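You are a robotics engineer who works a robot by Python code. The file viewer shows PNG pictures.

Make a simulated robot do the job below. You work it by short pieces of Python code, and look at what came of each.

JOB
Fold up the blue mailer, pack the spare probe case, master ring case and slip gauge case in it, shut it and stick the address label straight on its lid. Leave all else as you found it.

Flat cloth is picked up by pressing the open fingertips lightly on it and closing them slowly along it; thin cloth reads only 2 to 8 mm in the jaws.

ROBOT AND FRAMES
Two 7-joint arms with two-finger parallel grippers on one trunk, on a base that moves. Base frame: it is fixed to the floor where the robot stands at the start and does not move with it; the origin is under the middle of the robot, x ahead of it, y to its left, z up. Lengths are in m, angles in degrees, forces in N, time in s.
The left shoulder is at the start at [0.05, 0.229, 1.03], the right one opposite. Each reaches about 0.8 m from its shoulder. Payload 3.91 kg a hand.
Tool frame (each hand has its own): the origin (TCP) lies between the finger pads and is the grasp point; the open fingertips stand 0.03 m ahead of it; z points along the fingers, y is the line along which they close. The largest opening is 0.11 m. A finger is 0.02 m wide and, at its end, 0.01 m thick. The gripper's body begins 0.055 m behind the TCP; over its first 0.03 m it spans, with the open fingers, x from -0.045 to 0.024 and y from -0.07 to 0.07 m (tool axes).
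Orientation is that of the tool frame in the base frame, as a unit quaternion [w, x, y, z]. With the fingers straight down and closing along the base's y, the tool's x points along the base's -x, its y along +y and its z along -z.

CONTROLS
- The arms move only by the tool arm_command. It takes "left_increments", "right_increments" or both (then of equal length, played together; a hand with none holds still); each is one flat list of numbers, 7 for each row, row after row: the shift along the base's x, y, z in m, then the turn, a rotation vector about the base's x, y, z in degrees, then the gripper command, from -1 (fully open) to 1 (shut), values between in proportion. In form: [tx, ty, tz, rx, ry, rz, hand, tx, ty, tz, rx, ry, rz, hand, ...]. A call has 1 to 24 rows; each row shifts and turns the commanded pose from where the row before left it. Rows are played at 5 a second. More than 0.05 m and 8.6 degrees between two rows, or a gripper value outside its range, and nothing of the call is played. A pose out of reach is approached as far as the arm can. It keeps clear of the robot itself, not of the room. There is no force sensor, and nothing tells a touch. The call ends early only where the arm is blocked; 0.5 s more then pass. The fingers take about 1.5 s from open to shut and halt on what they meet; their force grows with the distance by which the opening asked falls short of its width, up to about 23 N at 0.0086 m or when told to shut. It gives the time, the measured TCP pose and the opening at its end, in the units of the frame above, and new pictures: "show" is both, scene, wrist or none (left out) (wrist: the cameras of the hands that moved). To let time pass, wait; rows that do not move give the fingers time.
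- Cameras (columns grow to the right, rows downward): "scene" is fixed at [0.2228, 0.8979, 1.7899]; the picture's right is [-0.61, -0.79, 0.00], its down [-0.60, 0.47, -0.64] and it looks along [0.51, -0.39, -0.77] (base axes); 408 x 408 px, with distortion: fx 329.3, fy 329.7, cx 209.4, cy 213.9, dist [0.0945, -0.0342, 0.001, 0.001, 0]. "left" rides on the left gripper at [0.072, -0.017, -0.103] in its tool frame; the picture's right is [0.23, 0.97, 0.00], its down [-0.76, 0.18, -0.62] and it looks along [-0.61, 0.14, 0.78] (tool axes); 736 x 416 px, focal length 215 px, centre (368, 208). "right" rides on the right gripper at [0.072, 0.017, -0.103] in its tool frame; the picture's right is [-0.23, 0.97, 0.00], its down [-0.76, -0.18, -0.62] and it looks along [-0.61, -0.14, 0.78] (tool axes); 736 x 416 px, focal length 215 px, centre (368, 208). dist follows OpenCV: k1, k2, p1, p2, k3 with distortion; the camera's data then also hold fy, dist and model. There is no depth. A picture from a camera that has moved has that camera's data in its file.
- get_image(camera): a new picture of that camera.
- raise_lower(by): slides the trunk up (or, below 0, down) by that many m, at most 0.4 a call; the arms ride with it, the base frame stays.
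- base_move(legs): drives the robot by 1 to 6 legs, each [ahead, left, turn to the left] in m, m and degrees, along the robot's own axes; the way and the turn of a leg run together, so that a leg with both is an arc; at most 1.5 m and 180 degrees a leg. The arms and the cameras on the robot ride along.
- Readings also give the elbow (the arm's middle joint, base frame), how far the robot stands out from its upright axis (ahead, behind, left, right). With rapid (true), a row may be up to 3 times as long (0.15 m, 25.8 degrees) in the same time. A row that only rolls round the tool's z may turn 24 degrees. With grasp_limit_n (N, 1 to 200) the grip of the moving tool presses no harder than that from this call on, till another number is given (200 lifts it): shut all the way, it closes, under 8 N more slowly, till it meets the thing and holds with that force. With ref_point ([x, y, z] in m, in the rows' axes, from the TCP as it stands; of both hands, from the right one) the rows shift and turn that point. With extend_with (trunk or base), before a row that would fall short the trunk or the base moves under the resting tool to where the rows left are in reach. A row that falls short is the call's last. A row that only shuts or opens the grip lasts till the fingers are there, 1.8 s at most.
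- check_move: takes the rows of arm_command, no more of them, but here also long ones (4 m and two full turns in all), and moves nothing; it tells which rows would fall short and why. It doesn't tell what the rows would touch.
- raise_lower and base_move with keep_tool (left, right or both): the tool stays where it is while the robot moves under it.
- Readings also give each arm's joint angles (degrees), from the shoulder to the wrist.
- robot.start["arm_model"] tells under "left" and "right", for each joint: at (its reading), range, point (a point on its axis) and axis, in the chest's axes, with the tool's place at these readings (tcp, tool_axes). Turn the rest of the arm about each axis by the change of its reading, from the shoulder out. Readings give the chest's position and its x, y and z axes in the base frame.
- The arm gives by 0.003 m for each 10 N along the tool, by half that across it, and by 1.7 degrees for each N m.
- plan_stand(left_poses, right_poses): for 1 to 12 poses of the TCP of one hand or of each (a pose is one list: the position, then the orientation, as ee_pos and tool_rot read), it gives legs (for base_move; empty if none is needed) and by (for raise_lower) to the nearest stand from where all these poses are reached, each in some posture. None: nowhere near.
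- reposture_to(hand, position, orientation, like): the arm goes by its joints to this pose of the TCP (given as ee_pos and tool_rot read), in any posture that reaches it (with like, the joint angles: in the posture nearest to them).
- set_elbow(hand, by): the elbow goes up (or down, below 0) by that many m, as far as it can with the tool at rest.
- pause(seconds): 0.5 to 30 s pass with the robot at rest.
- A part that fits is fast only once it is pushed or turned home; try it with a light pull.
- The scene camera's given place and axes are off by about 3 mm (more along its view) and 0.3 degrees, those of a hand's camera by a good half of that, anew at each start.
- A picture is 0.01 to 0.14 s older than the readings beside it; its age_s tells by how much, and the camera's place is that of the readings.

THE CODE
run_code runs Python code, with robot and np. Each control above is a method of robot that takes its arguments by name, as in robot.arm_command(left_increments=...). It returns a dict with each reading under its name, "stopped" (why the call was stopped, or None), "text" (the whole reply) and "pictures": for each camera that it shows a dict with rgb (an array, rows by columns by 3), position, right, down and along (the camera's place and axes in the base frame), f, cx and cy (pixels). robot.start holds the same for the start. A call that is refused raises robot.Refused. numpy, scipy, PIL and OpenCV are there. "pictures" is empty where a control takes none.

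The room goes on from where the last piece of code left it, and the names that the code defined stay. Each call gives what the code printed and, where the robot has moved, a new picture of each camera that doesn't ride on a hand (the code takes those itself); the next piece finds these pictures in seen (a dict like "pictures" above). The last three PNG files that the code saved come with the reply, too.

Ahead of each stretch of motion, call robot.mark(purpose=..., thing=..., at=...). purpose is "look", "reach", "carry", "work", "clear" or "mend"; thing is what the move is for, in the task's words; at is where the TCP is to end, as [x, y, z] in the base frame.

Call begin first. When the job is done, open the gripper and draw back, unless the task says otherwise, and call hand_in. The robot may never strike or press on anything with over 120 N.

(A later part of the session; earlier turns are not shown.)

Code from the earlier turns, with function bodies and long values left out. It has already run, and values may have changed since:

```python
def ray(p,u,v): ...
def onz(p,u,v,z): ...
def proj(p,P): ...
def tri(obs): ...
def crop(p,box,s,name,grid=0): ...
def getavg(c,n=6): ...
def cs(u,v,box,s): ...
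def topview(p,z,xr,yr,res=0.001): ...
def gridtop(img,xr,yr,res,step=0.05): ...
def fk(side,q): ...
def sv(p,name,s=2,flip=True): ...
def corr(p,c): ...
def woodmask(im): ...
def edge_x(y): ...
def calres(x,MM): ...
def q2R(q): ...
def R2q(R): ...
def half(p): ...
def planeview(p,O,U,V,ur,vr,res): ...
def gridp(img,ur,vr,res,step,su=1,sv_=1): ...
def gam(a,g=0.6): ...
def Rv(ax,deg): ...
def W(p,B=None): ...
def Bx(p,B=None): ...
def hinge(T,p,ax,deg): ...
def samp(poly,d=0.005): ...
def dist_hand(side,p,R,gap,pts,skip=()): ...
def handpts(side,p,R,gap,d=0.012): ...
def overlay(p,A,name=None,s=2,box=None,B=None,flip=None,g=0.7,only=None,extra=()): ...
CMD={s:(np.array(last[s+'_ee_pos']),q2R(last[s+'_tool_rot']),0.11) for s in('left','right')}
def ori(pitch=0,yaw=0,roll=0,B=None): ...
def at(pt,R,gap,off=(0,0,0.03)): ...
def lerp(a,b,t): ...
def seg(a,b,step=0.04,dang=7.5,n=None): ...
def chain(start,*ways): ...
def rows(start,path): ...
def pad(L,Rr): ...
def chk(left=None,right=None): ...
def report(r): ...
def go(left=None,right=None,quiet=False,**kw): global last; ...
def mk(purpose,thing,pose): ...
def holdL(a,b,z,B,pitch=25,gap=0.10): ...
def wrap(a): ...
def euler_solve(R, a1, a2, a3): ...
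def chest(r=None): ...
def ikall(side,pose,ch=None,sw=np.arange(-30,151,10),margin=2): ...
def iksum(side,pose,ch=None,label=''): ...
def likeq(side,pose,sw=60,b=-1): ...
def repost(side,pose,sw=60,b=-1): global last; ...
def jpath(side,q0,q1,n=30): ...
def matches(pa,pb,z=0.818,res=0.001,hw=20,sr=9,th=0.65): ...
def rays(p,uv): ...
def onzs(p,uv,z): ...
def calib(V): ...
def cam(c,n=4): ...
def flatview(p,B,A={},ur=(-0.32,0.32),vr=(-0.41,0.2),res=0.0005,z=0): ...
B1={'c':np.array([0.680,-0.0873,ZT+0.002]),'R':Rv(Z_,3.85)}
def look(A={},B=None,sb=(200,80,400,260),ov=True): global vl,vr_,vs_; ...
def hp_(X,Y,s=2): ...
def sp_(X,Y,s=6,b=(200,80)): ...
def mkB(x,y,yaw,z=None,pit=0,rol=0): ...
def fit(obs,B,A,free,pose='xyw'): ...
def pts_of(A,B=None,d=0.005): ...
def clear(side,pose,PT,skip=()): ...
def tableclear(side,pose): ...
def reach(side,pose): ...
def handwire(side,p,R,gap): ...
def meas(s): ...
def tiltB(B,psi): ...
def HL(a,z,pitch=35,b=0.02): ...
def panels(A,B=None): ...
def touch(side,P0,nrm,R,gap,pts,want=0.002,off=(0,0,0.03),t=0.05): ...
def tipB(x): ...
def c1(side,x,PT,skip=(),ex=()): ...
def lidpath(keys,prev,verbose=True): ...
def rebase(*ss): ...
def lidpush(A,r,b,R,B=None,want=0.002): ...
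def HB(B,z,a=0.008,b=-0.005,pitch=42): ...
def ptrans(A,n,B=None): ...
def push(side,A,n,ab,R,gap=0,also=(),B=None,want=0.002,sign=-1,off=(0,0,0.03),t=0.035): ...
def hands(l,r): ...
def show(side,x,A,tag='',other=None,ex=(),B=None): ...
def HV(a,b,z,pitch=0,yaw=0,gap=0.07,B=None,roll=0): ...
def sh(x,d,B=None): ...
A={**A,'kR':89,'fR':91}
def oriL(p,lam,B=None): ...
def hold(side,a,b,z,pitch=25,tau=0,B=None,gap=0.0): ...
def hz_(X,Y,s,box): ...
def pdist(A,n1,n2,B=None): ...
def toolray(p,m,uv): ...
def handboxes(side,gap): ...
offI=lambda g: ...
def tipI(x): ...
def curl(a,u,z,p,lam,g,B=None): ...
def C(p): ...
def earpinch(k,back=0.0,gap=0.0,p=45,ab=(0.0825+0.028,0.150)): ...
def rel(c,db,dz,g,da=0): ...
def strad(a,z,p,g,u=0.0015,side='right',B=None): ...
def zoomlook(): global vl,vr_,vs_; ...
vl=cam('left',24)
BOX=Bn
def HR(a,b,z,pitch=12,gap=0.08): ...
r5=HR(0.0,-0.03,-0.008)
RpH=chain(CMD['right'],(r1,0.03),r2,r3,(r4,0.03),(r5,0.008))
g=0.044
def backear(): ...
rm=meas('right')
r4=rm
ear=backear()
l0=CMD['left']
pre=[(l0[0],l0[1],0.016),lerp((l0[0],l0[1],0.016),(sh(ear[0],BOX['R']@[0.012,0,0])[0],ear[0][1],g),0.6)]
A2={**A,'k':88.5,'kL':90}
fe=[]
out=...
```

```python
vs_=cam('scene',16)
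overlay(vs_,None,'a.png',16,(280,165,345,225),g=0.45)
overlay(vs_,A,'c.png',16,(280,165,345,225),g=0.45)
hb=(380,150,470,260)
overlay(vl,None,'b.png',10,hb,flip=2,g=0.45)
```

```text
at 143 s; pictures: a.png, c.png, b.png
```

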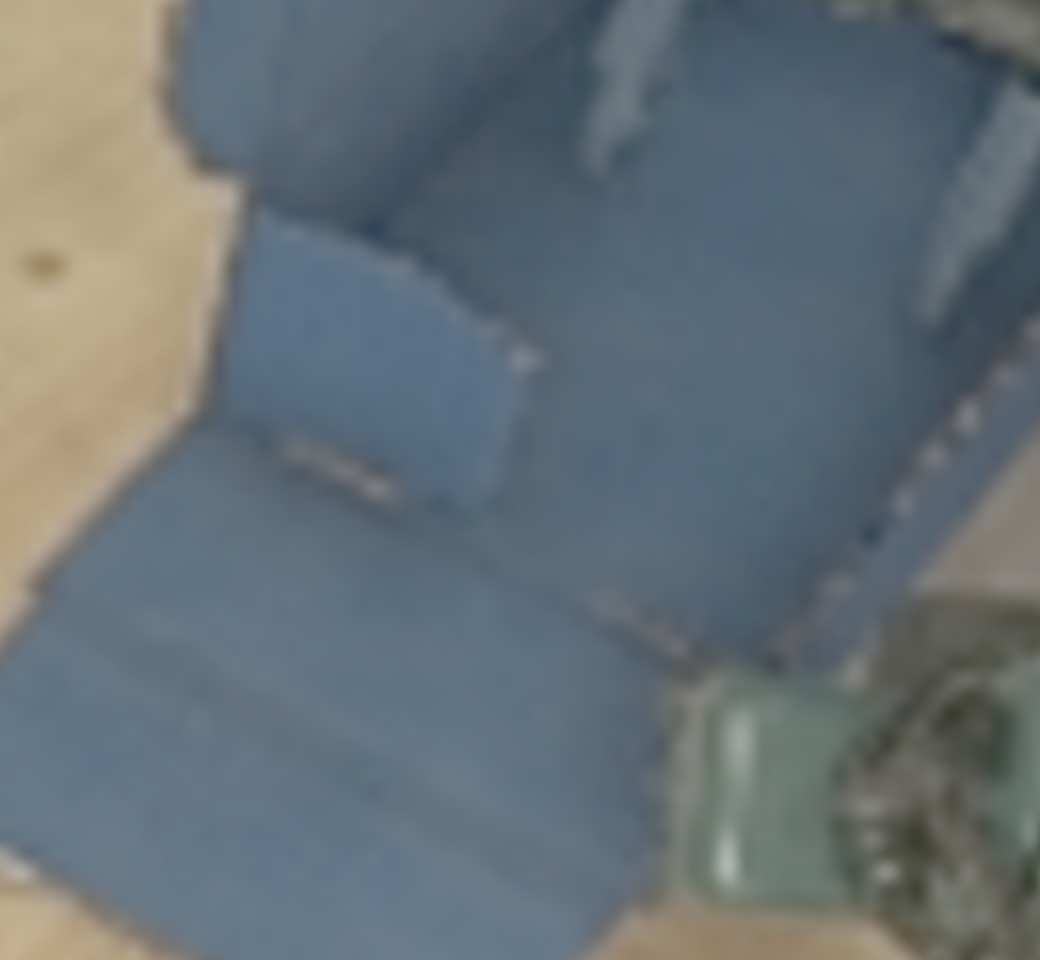

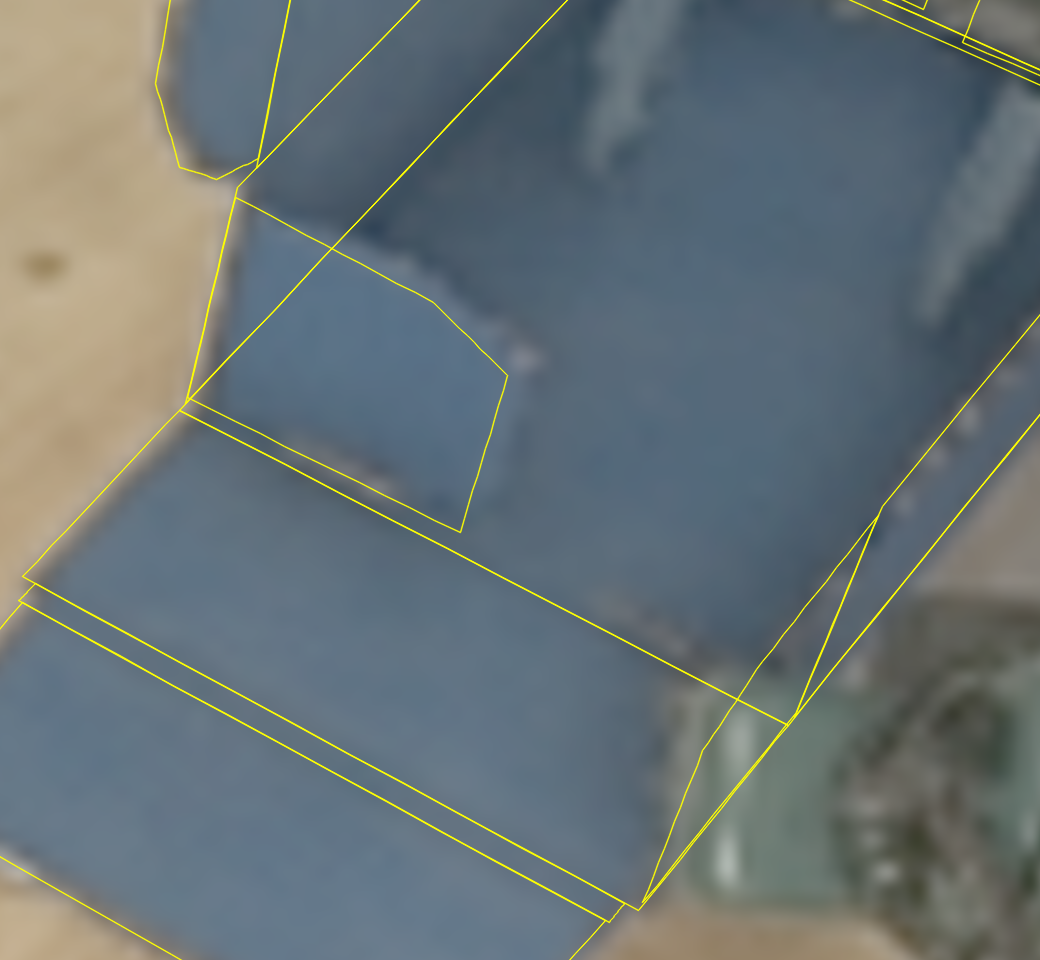

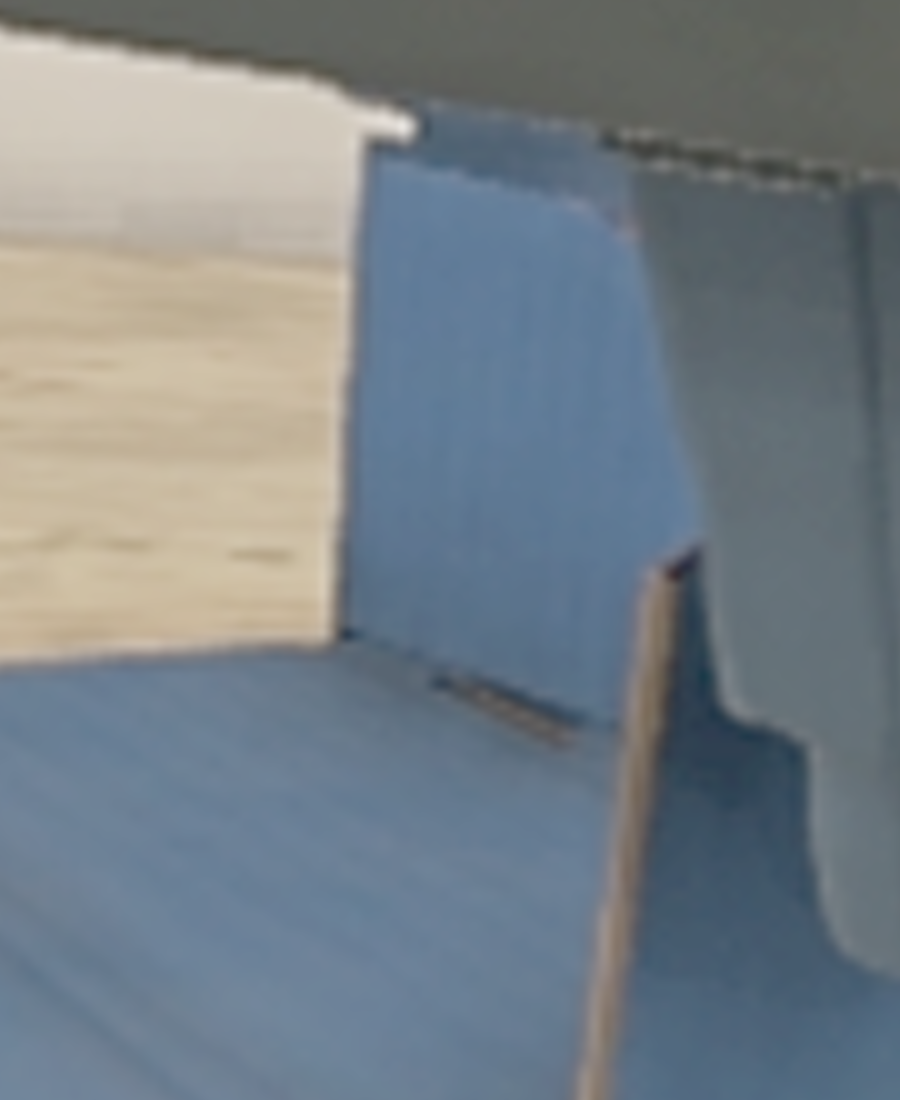

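```python
A.update(kL=97)
fe=[push('left',{**A,'fL':f},'fL',(-0.0825-0.039,0.123+0.058),ori(42,-(58+f*0.27),0),want=0.0013)[0] for f in [0,13,26,39,52,65,78,91,104,116,125,131]]
def oriM(p,lam,B=None): return oriL(p,-lam,B)
G=0.06;offR=(0,-G/2-0.005,0.03)
A3={**A,'fL':88}
S1=[]
for th,p,lam,ins in[(0,60,0,0.024),(15,60,0,0.024),(30,59,2,0.024),(45,56,9,0.025),(60,52,18,0.027),(75,46,27,0.032),(89,39,34,0.040)]:
    AA={**A3,'oL':th}
    x,part=push('left',AA,'oL',(-0.0825+ins,0.184),oriM(p,lam),G,also=('sL','iL'),off=offR,t=0.05,want=0.0012)
    S1.append(x);show('left',x,AA,'%d %s'%(th,part),other=rm)
und=sh(S1[0],[0,0,-0.005])
o1=at(W([-0.03,0.135,0.042]),ori(42,-88,0),0);o2=at(W([-0.06,0.175,0.045]),ori(42,-62,0),0.01)
pre0=at(W([-0.106,0.19,0.022]),ori(40,-22,0),0.045,offR);pre=at(W([-0.102,0.185,-0.016]),oriM(52,0),G,offR)
out=chain(fe[-1],(o1,0.025),o2,pre0,pre,(und,0.02))
for x in out: show('left',x,A3,'out',other=rm)
chk(left=fe+out+S1[1:])
print(Bx(W([-0.0825,0.184,0]),B1))
```

```text
0 fin- [-0.058  0.219 -0.027] g0.060 | fing oL:fin- 1 | body oL:body 51 | rch 0.32 tbl 0.011 hand 0.185
15 fin- [-0.059  0.224 -0.012] g0.060 | fing oL:fin- 2 | body iL:bodb 46 | rch 0.30 tbl 0.012 hand 0.185
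30 fin- [-0.058  0.226  0.003] g0.060 | fing oL:fin- 2 | body iL:bodb 34 | rch 0.29 tbl 0.014 hand 0.184
45 fin- [-0.058  0.22   0.017] g0.060 | fing oL:fin- 1 | body iL:bodb 27 | rch 0.27 tbl 0.021 hand 0.183
60 fin- [-0.056  0.203  0.031] g0.060 | fing iL:fin- 1 | body iL:bodb 19 | rch 0.26 tbl 0.022 hand 0.167
75 fin- [-0.05   0.18   0.038] g0.060 | fing sL:fin- 1 | body iL:body 19 | rch 0.27 tbl 0.020 hand 0.143
89 tip- [-0.042  0.165  0.038] g0.060 | fing oL:tip- 2 | body iL:body 30 | rch 0.28 tbl 0.013 hand 0.128
out [-0.03   0.115  0.04 ] g0.000 | fing fL:tip+ -5 | body f:body 55 | rch 0.40 tbl 0.036 hand 0.111
out [-0.03   0.135  0.042] g0.000 | fing fL:tip- 3 | body dL:body 60 | rch 0.39 tbl 0.037 hand 0.128
out [-0.037  0.145  0.043] g0.003 | fing fL:tip- 12 | body iL:cam 65 | rch 0.37 tbl 0.038 hand 0.137
out [-0.045  0.155  0.043] g0.005 | fing fL:tip- 20 | body iL:cam 68 | rch 0.35 tbl 0.039 hand 0.145
out [-0.052  0.165  0.044] g0.007 | fing fL:tip- 29 | body iL:cam 75 | rch 0.33 tbl 0.040 hand 0.155
out [-0.06   0.175  0.045] g0.010 | fing fL:tip- 38 | body iL:cam 88 | rch 0.31 tbl 0.040 hand 0.164
out [-0.065  0.182  0.041] g0.016 | fing oL:tip+ 34 | body iL:body 89 | rch 0.30 tbl 0.036 hand 0.171
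out [-0.07   0.19   0.037] g0.022 | fing iL:tip+ 31 | body iL:body 85 | rch 0.28 tbl 0.033 hand 0.178
out [-0.076  0.198  0.033] g0.027 | fing iL:tip+ 27 | body iL:body 84 | rch 0.27 tbl 0.029 hand 0.184
out [-0.081  0.206  0.03 ] g0.033 | fing iL:tip+ 23 | body iL:body 86 | rch 0.26 tbl 0.032 hand 0.191
out [-0.087  0.214  0.026] g0.039 | fing iL:tip+ 20 | body iL:body 91 | rch 0.25 tbl 0.034 hand 0.198
out [-0.093  0.222  0.022] g0.045 | fing iL:tip+ 20 | body f:body 93 | rch 0.24 tbl 0.042 hand 0.205
out [-0.095  0.222  0.012] g0.049 | fing iL:tip+ 15 | body f:body 88 | rch 0.25 tbl 0.046 hand 0.202
out [-0.097  0.221  0.003] g0.052 | fing iL:tip+ 12 | body f:body 85 | rch 0.25 tbl 0.052 hand 0.199
out [-0.099  0.22  -0.007] g0.056 | fing oL:tip- 13 | body f:body 83 | rch 0.26 tbl 0.054 hand 0.197
out [-0.102  0.22  -0.016] g0.060 | fing oL:tip- 16 | body f:body 81 | rch 0.27 tbl 0.053 hand 0.195
out [-0.087  0.22  -0.021] g0.060 | fing oL:tip- 10 | body f:body 71 | rch 0.29 tbl 0.039 hand 0.192
out [-0.073  0.219 -0.027] g0.060 | fing oL:tip- 7 | body f:body 61 | rch 0.31 tbl 0.025 hand 0.189
out [-0.058  0.219 -0.032] g0.060 | fing oL:fin- 6 | body oL:body 48 | rch 0.32 tbl 0.011 hand 0.184
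every row is in reach
[-0.08361881  0.17496023  0.        ]
at 143 s; pictures: scene
```

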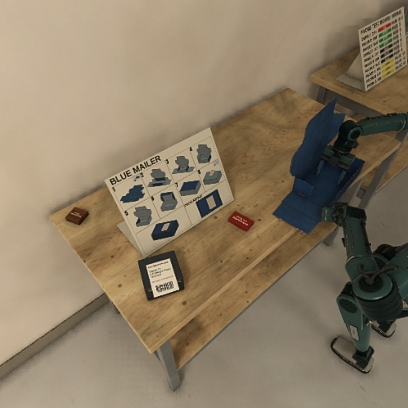

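```python
mk('work','blue mailer front left ear',fe[-1])
go(left=seg(CMD['left'],fe[0],0.02)+fe[1:]+[fe[-1]])
mk('reach','blue mailer: get under the left side flap',und)
go(left=out)
A.update(fL=88)
look(A,BOX)
overlay(vs_,A,'c.png',16,(280,165,345,225),g=0.7)
```

```text
left [0.6494 0.0268 0.8855] err mm [-2.8  1.2  1.4] deg [ 0.5 -0.1  0.1] gap 0.0002 q [46.7, 48.5, -62.6, 104.1, 91.7, -58.9, -48.5] elb [0.3965, 0.34, 1.0351]
right [ 0.709  -0.1057  0.8545] err mm [-1.4  0.6  7.8] deg [ 0.5 -0.2  0.1] gap 0.0792 q [59.9, 21.2, -73.6, 86.2, 68.7, -81.9, -34.7] elb [0.5914, -0.4164, 1.0375]
t 145.7 chest [0.239, -0.139, 1.1806] stopped None
left [0.5752 0.1165 0.8057] err mm [-0.2  1.1 -0.8] deg [-0.1  0.1  0.5] gap 0.0604 q [-0.1, 48.7, -57.0, 124.0, -36.3, -66.5, 86.6] elb [0.2401, 0.3171, 0.965]
right [ 0.7089 -0.1057  0.8545] err mm [-1.5  0.6  7.8] deg [ 0.5 -0.2  0.1] gap 0.0792 q [59.8, 21.2, -73.7, 86.1, 68.6, -81.7, -34.8] elb [0.5894, -0.4163, 1.0386]
t 150.1 chest [0.2404, -0.139, 1.1811] stopped None
at 150 s; pictures: scene, a.png, b.png, c.png
```

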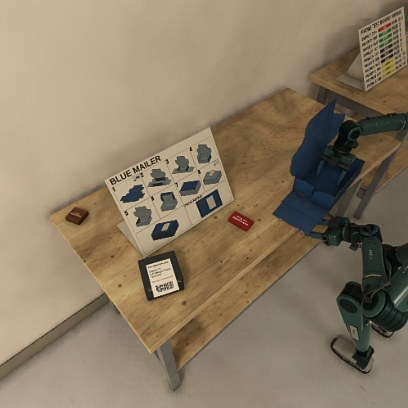

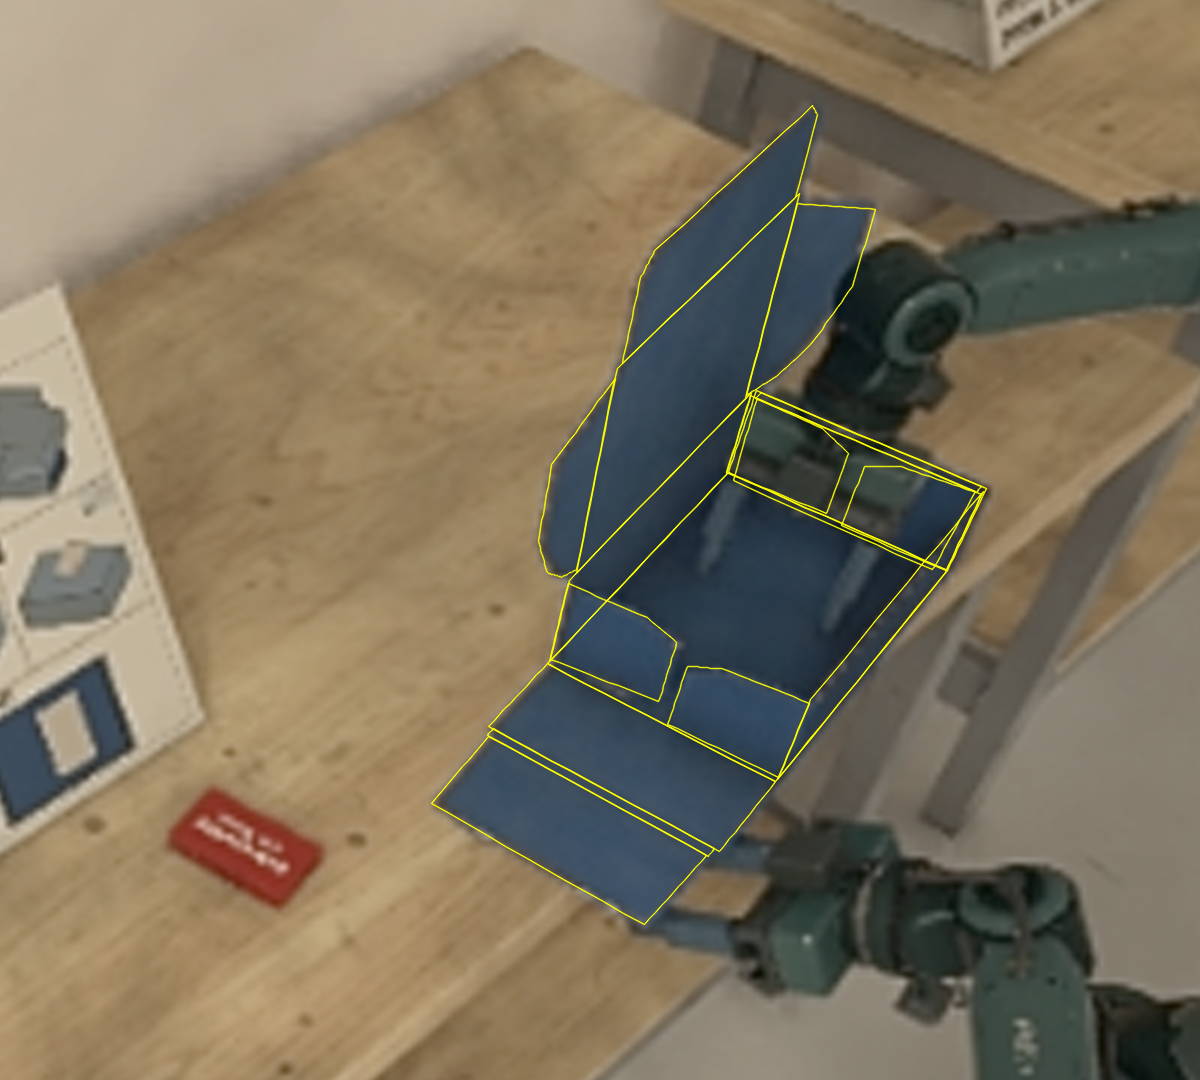

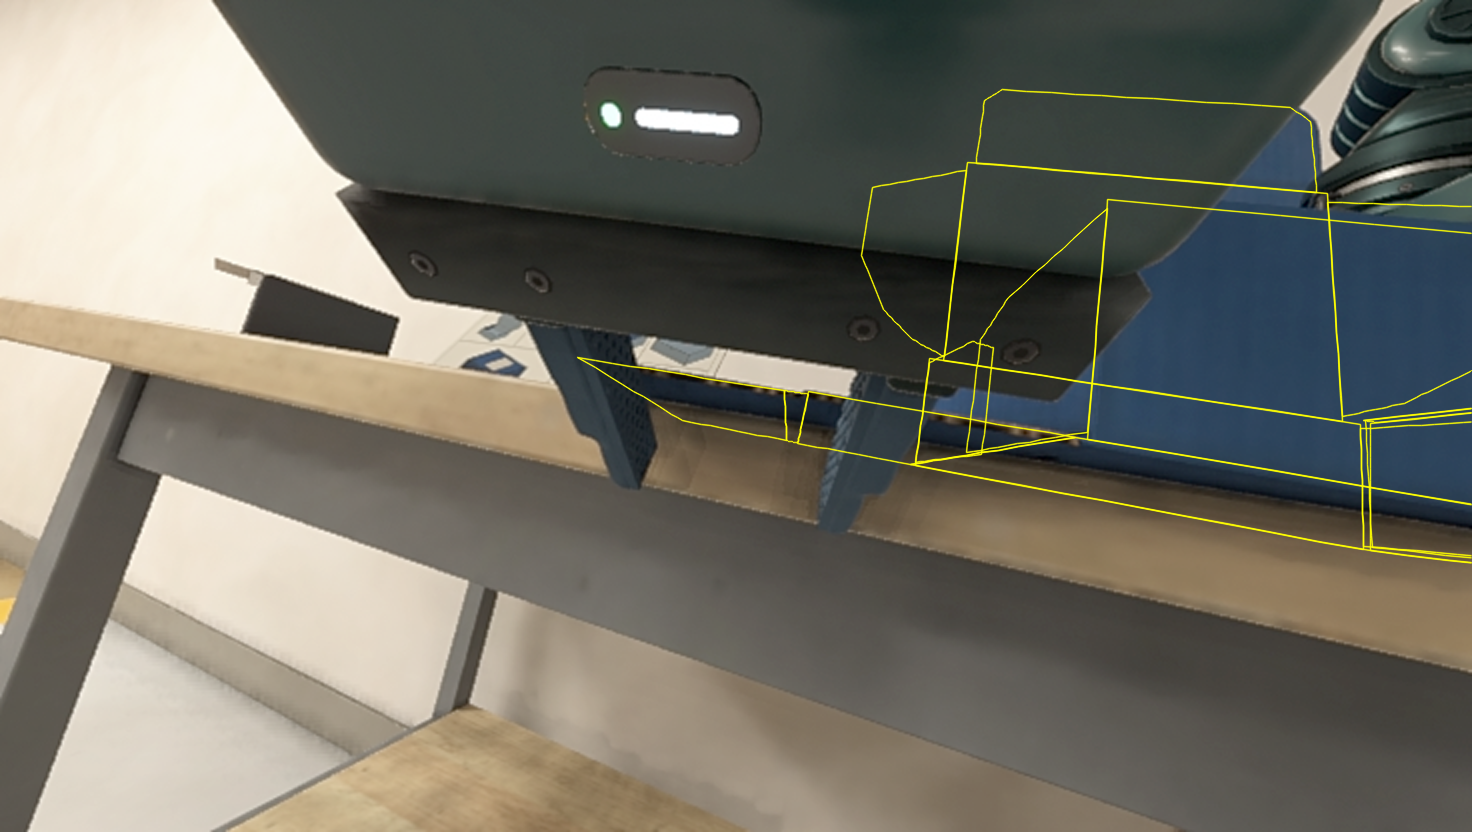

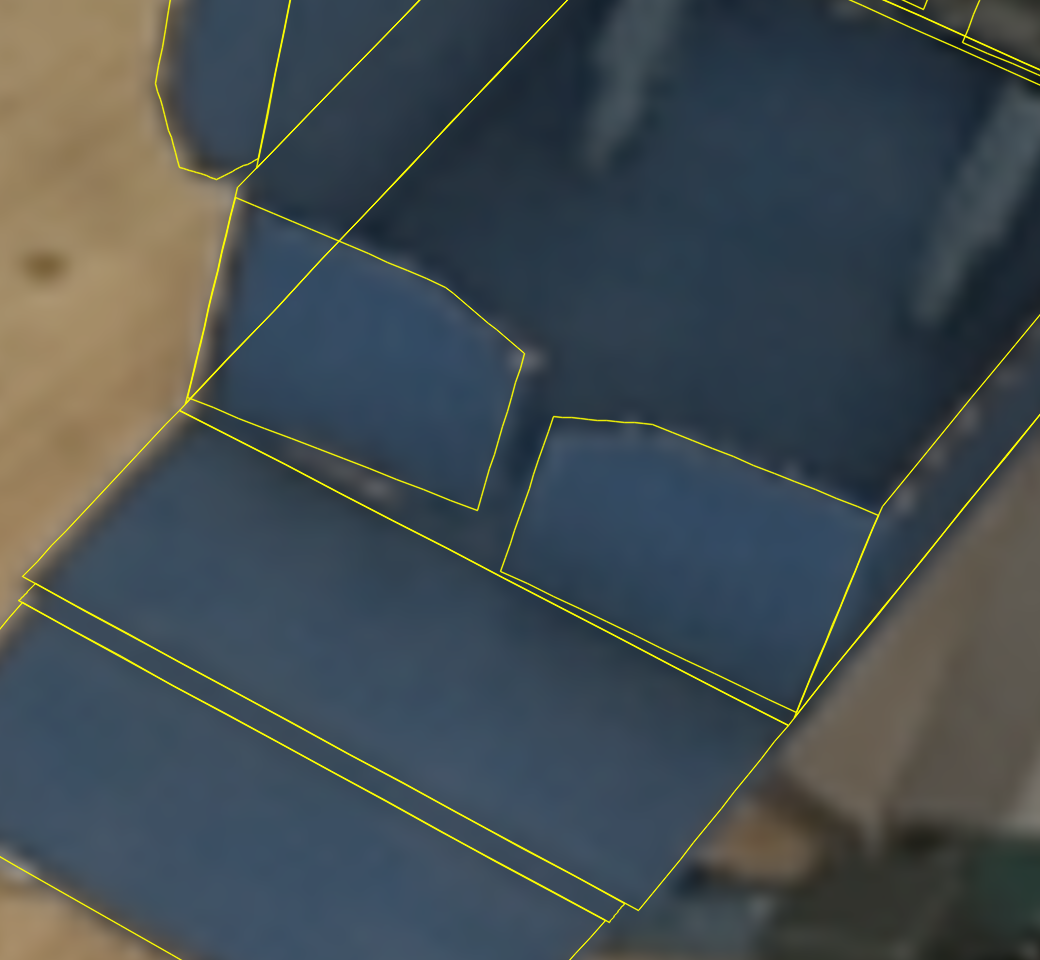

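```python
A.update(fL=86,kL=96)
def curlL(a,u,z,p,lam,g): return at(W([a,0.126-u,z]),oriM(p,lam),g,(0.007,-g/2,0.03))
def tipL(x):
    q=Bx(x[0]+x[1]@np.array([0.007,-x[2]/2,0.03]));r=Bx(x[0]+x[1]@np.array([0.007,x[2]/2,0.03]));return 'in(a %.3f u %.3f z %.3f) out(u %.3f z %.3f)'%(q[0],.126-q[1],q[2],.126-r[1],r[2])
print(tipL(S1[-1]))
CL=[(curlL(-0.040,-0.008,0.076,37,35,.06),(89,2,2)),
   (curlL(-0.031,0.003,0.096,35,35,.06),(89,10,10)),
   (curlL(-0.021,0.018,0.105,34,35,.06),(87,22,20)),
   (curlL(-0.011,0.034,0.103,33,33,.06),(86,33,30)),
   (curlL(-0.003,0.047,0.093,32,27,.06),(87,40,38)),
   (curlL(0.003,0.053,0.079,32,18,.059),(88,47,45)),
   (curlL(0.007,0.052,0.063,32,9,.055),(88,56,54)),
   (curlL(0.009,0.046,0.047,32,3,.048),(89,66,65)),
   (curlL(0.009,0.036,0.034,32,0,.038),(89,75,74)),
   (curlL(0.009,0.025,0.025,32,0,.027),(89,78,85))]
for x,(o,s,i) in CL: show('left',x,{**A,'oL':o,'sL':s,'iL':i},tipL(x),other=rm)
Lp=chain(CMD['left'],*[(x,0.013) for x in S1[1:]]);Lp2=chain(S1[-1],*[(c[0],0.014) for c in CL[:6]])
r=robot.check_move(left_increments=rows(CMD['left'],S1[1:]+[c[0] for c in CL]))['text'];print(r,len(Lp),len(Lp2))
if 'every row' in r:
    mk('work','blue mailer: raise the left side wall',Lp[-1])
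    go(left=Lp);A['oL']=89
    look(A,BOX)
```

```text
in(a -0.048 u -0.012 z 0.051) out(u -0.061 z 0.018)
in(a -0.040 u -0.008 z 0.076) out(u -0.057 z 0.042) [-0.034  0.161  0.062] g0.060 | fing iL:tip- -1 | body iL:body 29 | rch 0.28 tbl 0.036 hand 0.119
in(a -0.031 u 0.003 z 0.096) out(u -0.046 z 0.062) [-0.025  0.15   0.082] g0.060 | fing iL:tip- -2 | body iL:body 38 | rch 0.28 tbl 0.056 hand 0.106
in(a -0.021 u 0.018 z 0.105) out(u -0.031 z 0.071) [-0.015  0.135  0.091] g0.060 | fing iL:tip- -2 | body iL:body 51 | rch 0.29 tbl 0.065 hand 0.092
in(a -0.011 u 0.034 z 0.103) out(u -0.016 z 0.070) [-0.005  0.119  0.09 ] g0.060 | fing iL:tip- 1 | body iL:body 62 | rch 0.30 tbl 0.066 hand 0.076
in(a -0.003 u 0.047 z 0.093) out(u -0.006 z 0.066) [0.003 0.107 0.083] g0.060 | fing iL:tip- 0 | body iL:body 54 | rch 0.31 tbl 0.062 hand 0.062
in(a 0.003 u 0.053 z 0.079) out(u -0.003 z 0.061) [0.009 0.102 0.073] g0.059 | fing iL:tip- -0 | body sL:body 47 | rch 0.33 tbl 0.058 hand 0.057
in(a 0.007 u 0.052 z 0.063) out(u -0.002 z 0.054) [0.013 0.102 0.062] g0.055 | fing oL:tip+ 0 | body iL:body 40 | rch 0.34 tbl 0.053 hand 0.054
in(a 0.009 u 0.046 z 0.047) out(u -0.002 z 0.044) [0.015 0.104 0.049] g0.048 | fing oL:tip+ 1 | body iL:body 31 | rch 0.35 tbl 0.044 hand 0.045
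in(a 0.009 u 0.036 z 0.034) out(u -0.002 z 0.034) [0.015 0.109 0.038] g0.038 | fing fL:tip+ -0 | body sL:body 21 | rch 0.36 tbl 0.034 hand 0.043
in(a 0.009 u 0.025 z 0.025) out(u -0.002 z 0.025) [0.015 0.115 0.029] g0.027 | fing fL:fin+ -0 | body sL:body 12 | rch 0.36 tbl 0.025 hand 0.047
every row is in reach 12 12
left [0.6068 0.0798 0.8808] err mm [ 0.  -0.4 -0.1] deg [0.  0.3 0.1] gap 0.0599 q [12.5, 59.8, -47.0, 132.6, 17.7, -47.5, 87.8] elb [0.2731, 0.3598, 1.0204]
right [ 0.709  -0.1056  0.8545] err mm [-1.4  0.7  7.8] deg [ 0.4 -0.3 -0.1] gap 0.0792 q [59.7, 21.1, -73.7, 86.0, 68.5, -81.6, -34.8] elb [0.5898, -0.4184, 1.0399]
t 152.8 chest [0.2397, -0.1383, 1.1828] stopped None
at 153 s; pictures: scene, a.png, b.png, c.png
```

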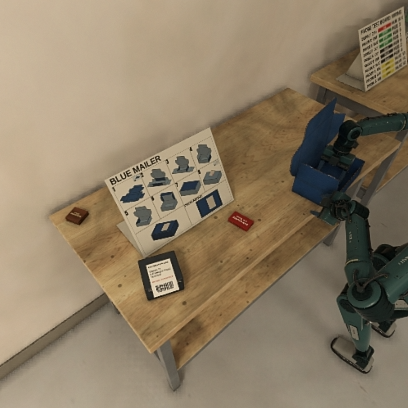

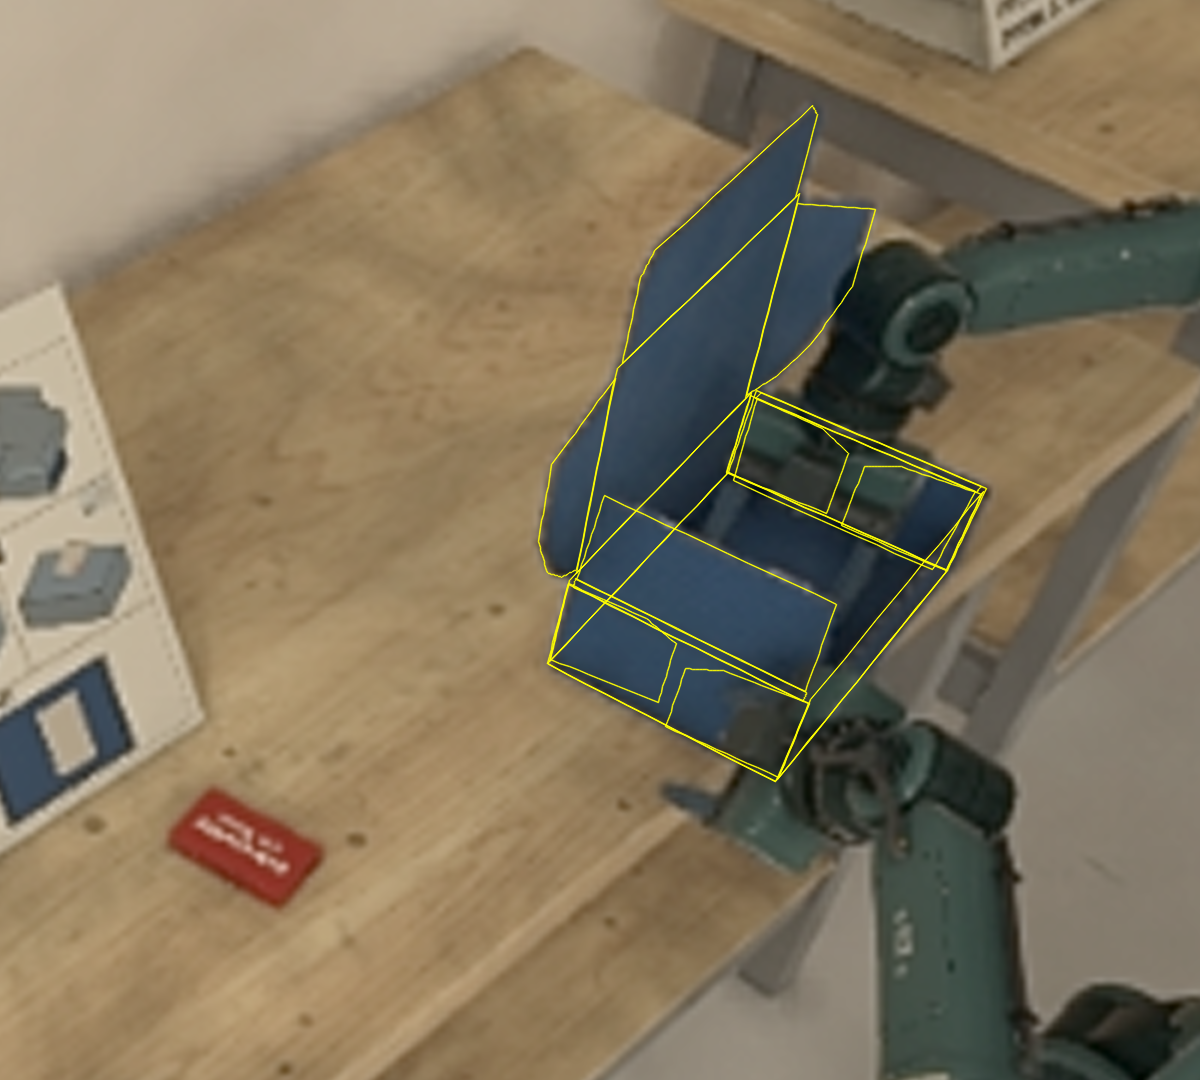

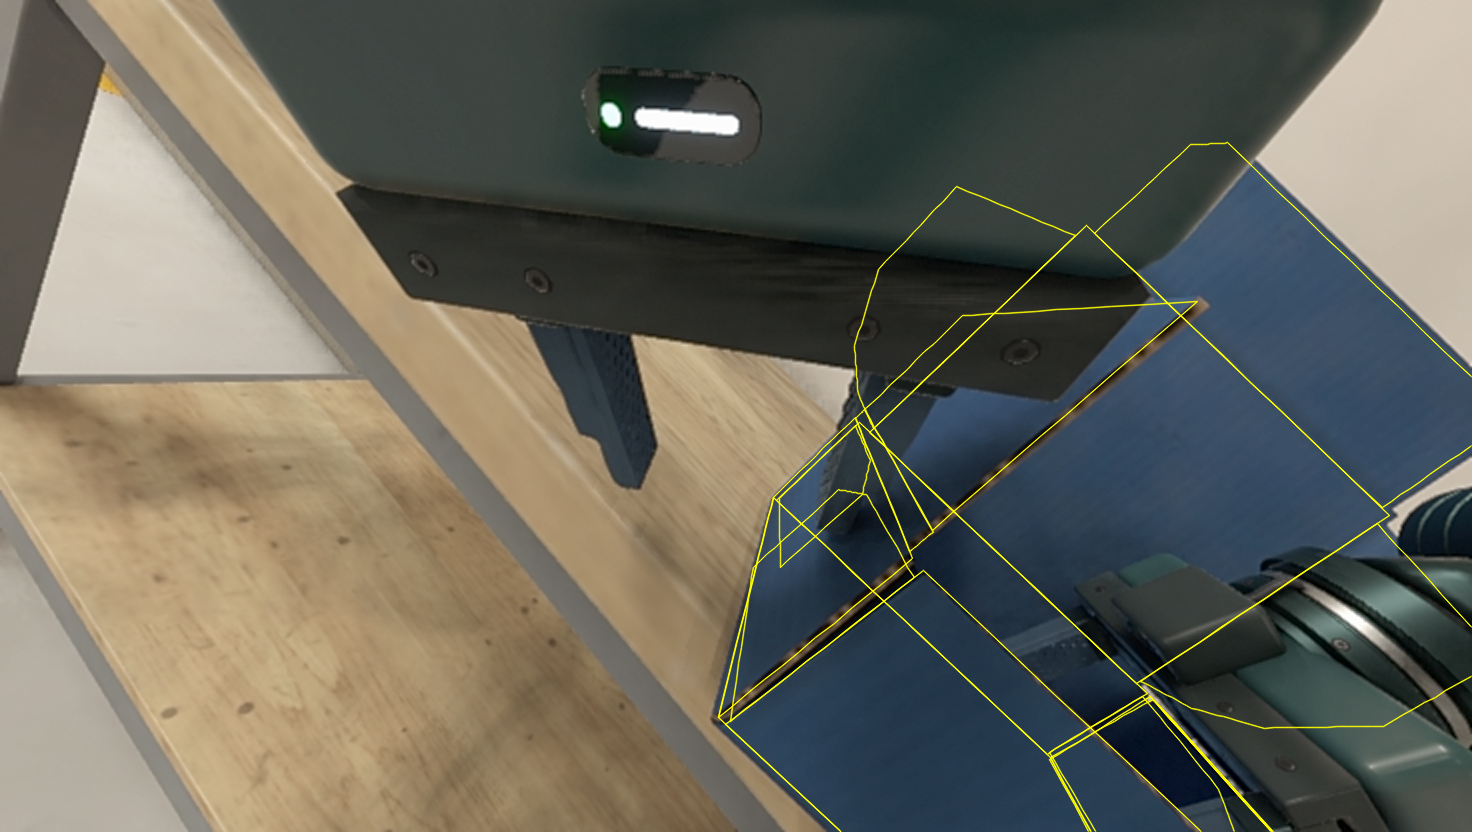

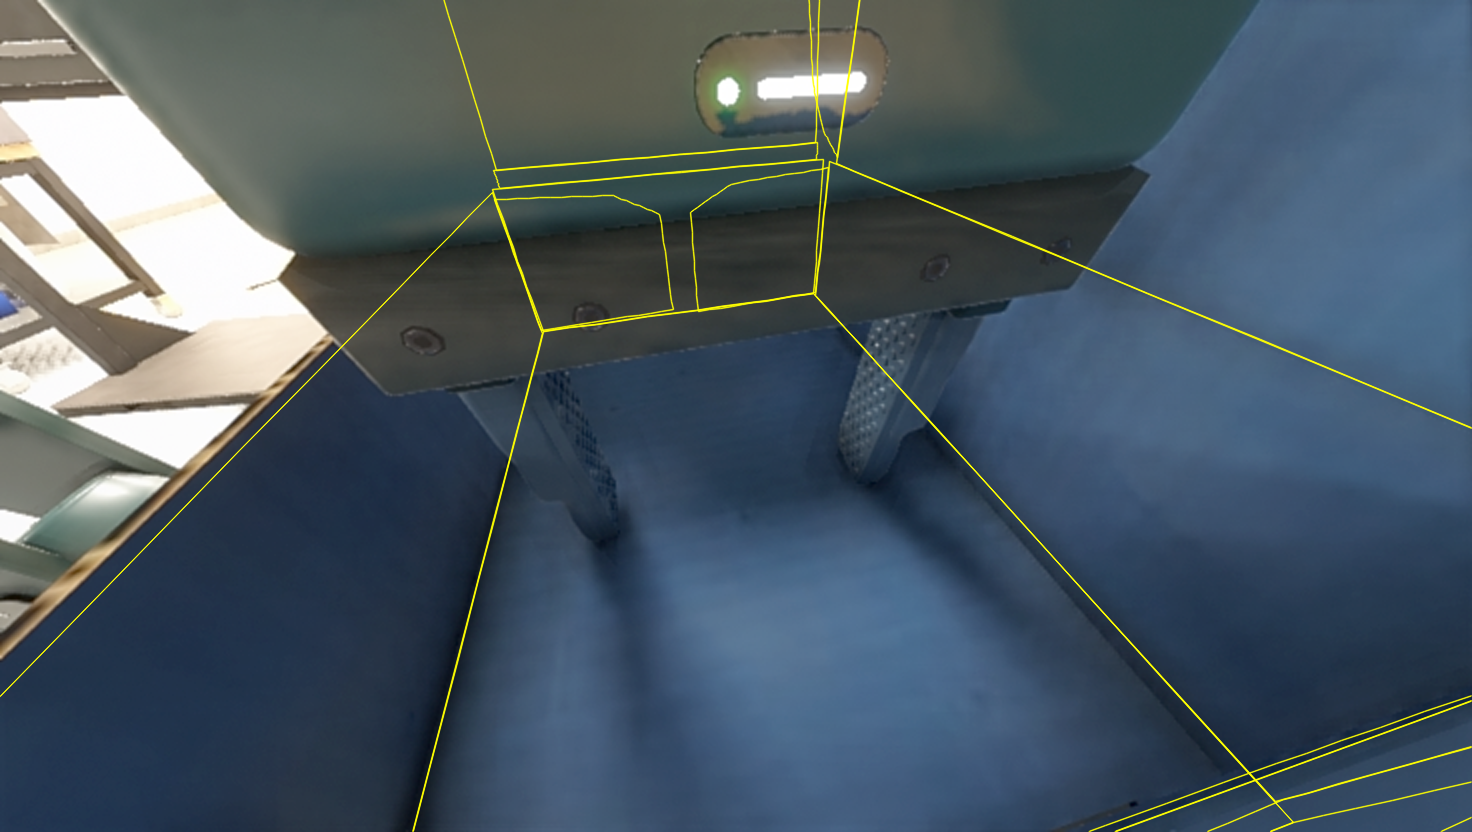

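```python
Lp2=chain(CMD['left'],*[(c[0],0.014) for c in CL[:7]])
mk('work','blue mailer: roll the left side wall over the ears',Lp2[-1])
go(left=Lp2);A.update(oL=89,sL=53,iL=53);print(tipL(meas('left')))
look(A,BOX)
```

```text
left [0.6793 0.0212 0.9104] err mm [ 0.1 -1.  -0.4] deg [ 0.1 -0.1 -0. ] gap 0.0546 q [44.9, 34.1, -62.4, 119.4, 28.3, -88.7, 75.0] elb [0.4332, 0.2815, 0.9976]
right [ 0.7112 -0.1061  0.8539] err mm [0.8 0.2 7.2] deg [ 0.5 -0.2  0.1] gap 0.0793 q [59.8, 21.1, -73.7, 86.0, 68.6, -81.7, -34.9] elb [0.5917, -0.4154, 1.0401]
t 156.0 chest [0.2392, -0.1387, 1.1821] stopped None
in(a 0.007 u 0.053 z 0.063) out(u -0.001 z 0.054)
at 156 s; pictures: scene, a.png, b.png, c.png
```

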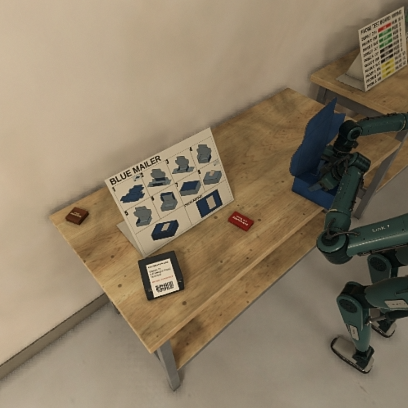

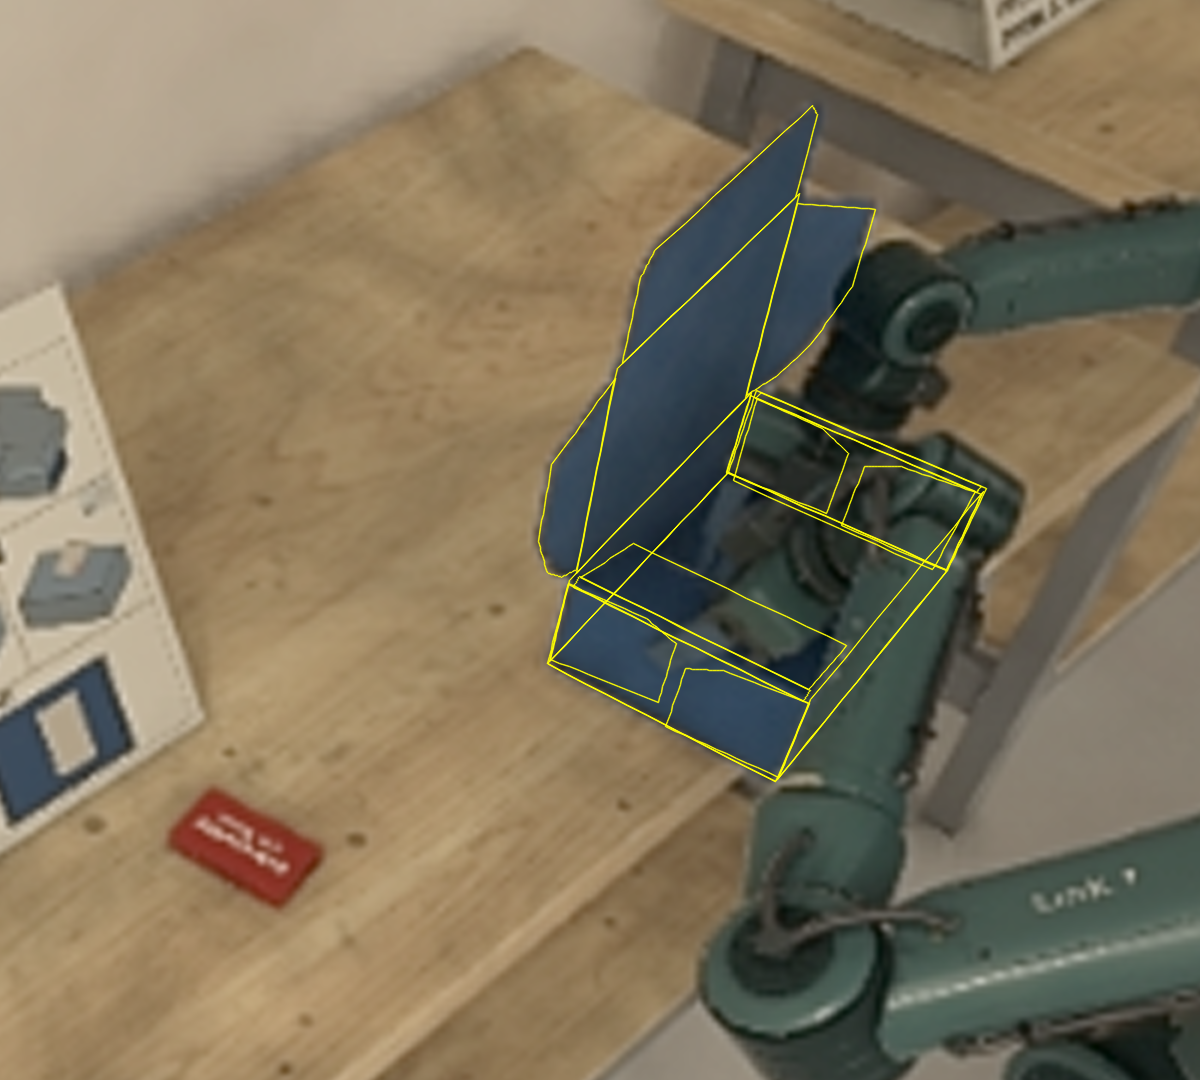

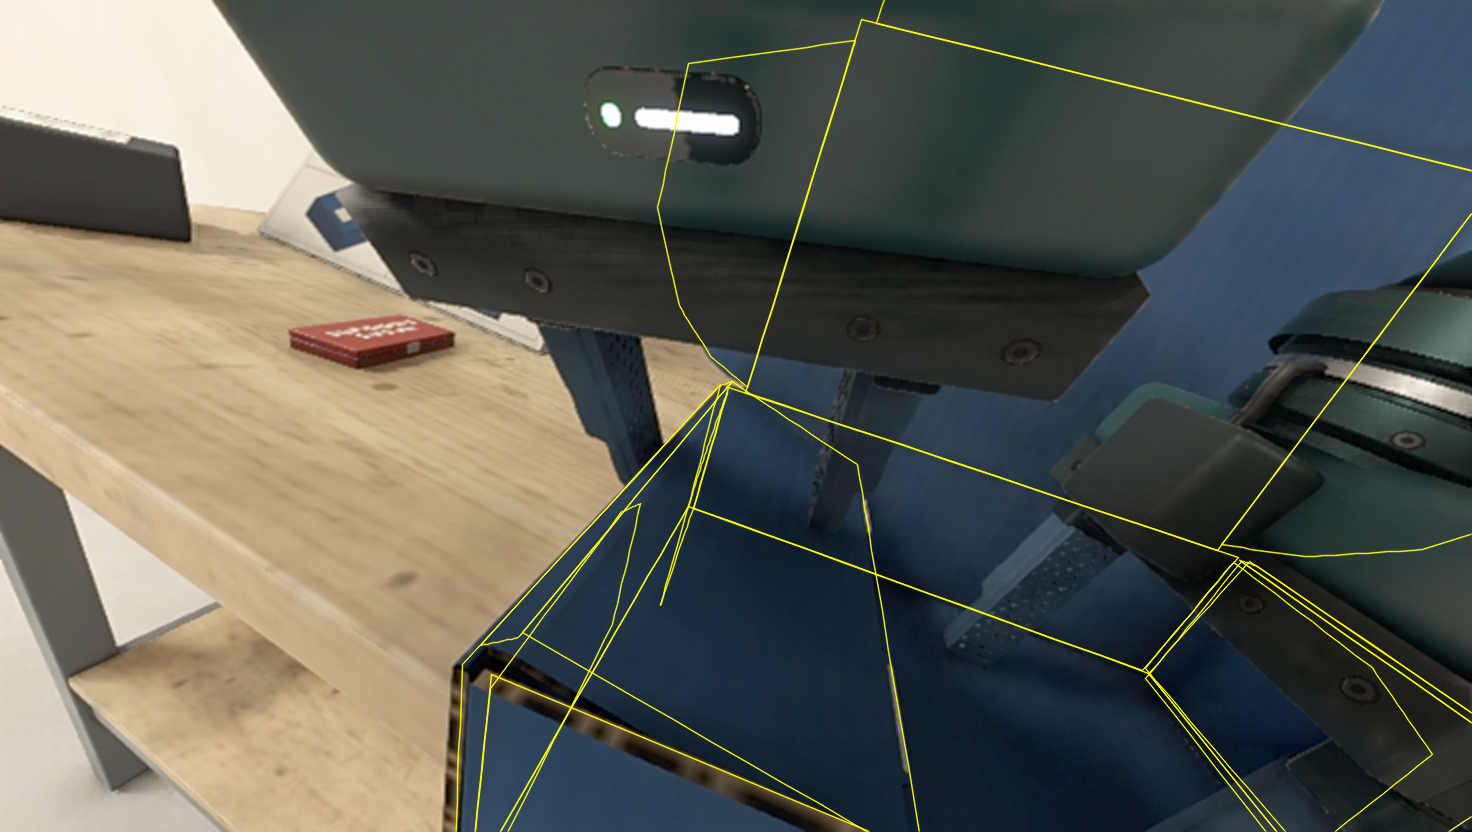

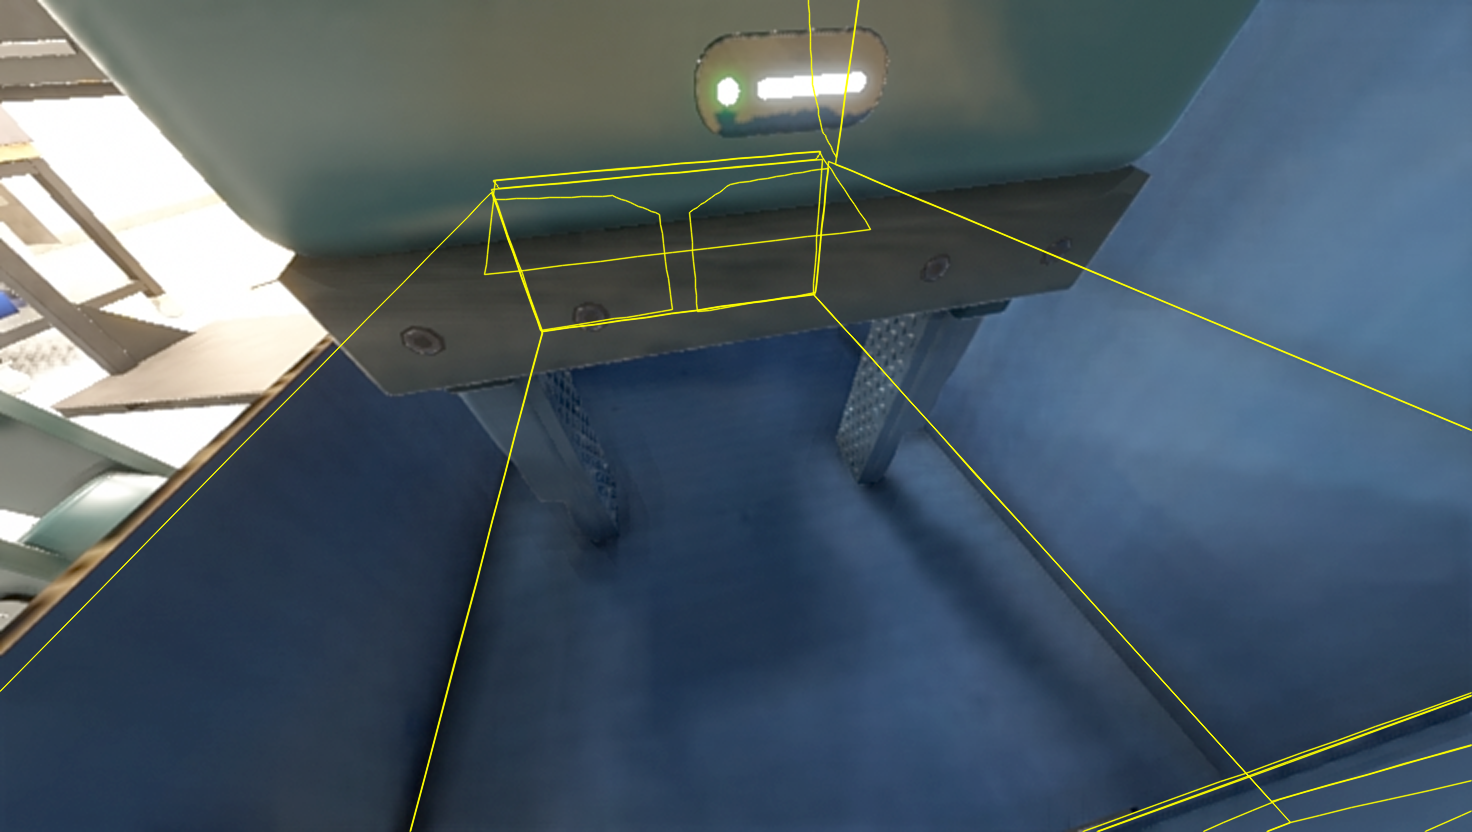

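```python
keep1=vl
mk('work','blue mailer: lock the left side wall',CL[9][0])
def zerr(s): return (meas(s)[0]-CMD[s][0])[2]
go(left=seg(CMD['left'],CL[7][0],0.008));print(tipL(meas('left')))
if zerr('left')<0.005:
    go(left=chain(CMD['left'],(CL[8][0],0.008)));print(tipL(meas('left')))
    if zerr('left')<0.006:
        E=[CL[9][0],curlL(0.009,0.017,0.020,32,0,.0185),curlL(0.009,0.0095,0.0175,32,0,.011)]
        go(left=chain(CMD['left'],*[(x,0.008) for x in E])+[(E[-1][0],E[-1][1],0.0)]);print(tipL(meas('left')))
A.update(oL=90,sL=80,iL=100)
look(A,BOX)
```

```text
left [0.6791 0.0213 0.8988] err mm [-2.1 -1.1  0.6] deg [-0.3 -0.1 -0. ] gap 0.0478 q [46.1, 31.7, -65.3, 116.8, 25.9, -92.5, 73.8] elb [0.4399, 0.2702, 1.0025]
right [ 0.7112 -0.1061  0.8539] err mm [0.8 0.2 7.2] deg [ 0.5 -0.2  0.1] gap 0.0792 q [59.8, 21.1, -73.7, 86.0, 68.6, -81.7, -34.9] elb [0.5899, -0.4178, 1.0385]
t 156.8 chest [0.2392, -0.1387, 1.1821] stopped None
in(a 0.007 u 0.047 z 0.048) out(u -0.001 z 0.045)
left [0.6786 0.0257 0.8876] err mm [-1.9 -0.1  1.1] deg [ 0.1 -0.1  0.2] gap 0.0379 q [46.0, 31.1, -67.2, 115.2, 23.9, -93.6, 73.1] elb [0.4399, 0.2637, 0.9977]
right [ 0.7112 -0.1061  0.8539] err mm [0.8 0.2 7.2] deg [ 0.5 -0.2  0.1] gap 0.0793 q [59.8, 21.1, -73.7, 86.0, 68.6, -81.7, -34.9] elb [0.5899, -0.4178, 1.0385]
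t 157.6 chest [0.2392, -0.1387, 1.182] stopped None
in(a 0.007 u 0.036 z 0.035) out(u -0.002 z 0.035)
left [0.6775 0.0338 0.8819] err mm [-0.2 -4.7 11.9] deg [-1.4 -0.9 -0.5] gap 0.0229 q [44.4, 33.4, -66.6, 115.7, 23.5, -90.0, 72.7] elb [0.431, 0.2757, 0.9953]
right [ 0.7109 -0.1063  0.8541] err mm [0.5 0.  7.4] deg [ 0.8 -0.6  0. ] gap 0.0788 q [59.7, 21.1, -73.7, 85.9, 68.4, -81.4, -34.8] elb [0.5899, -0.4178, 1.0385]
t 158.7 chest [0.2393, -0.1395, 1.1822] stopped None
in(a 0.008 u 0.021 z 0.030) out(u -0.002 z 0.029)
at 159 s; pictures: scene, a.png, b.png, c.png
```

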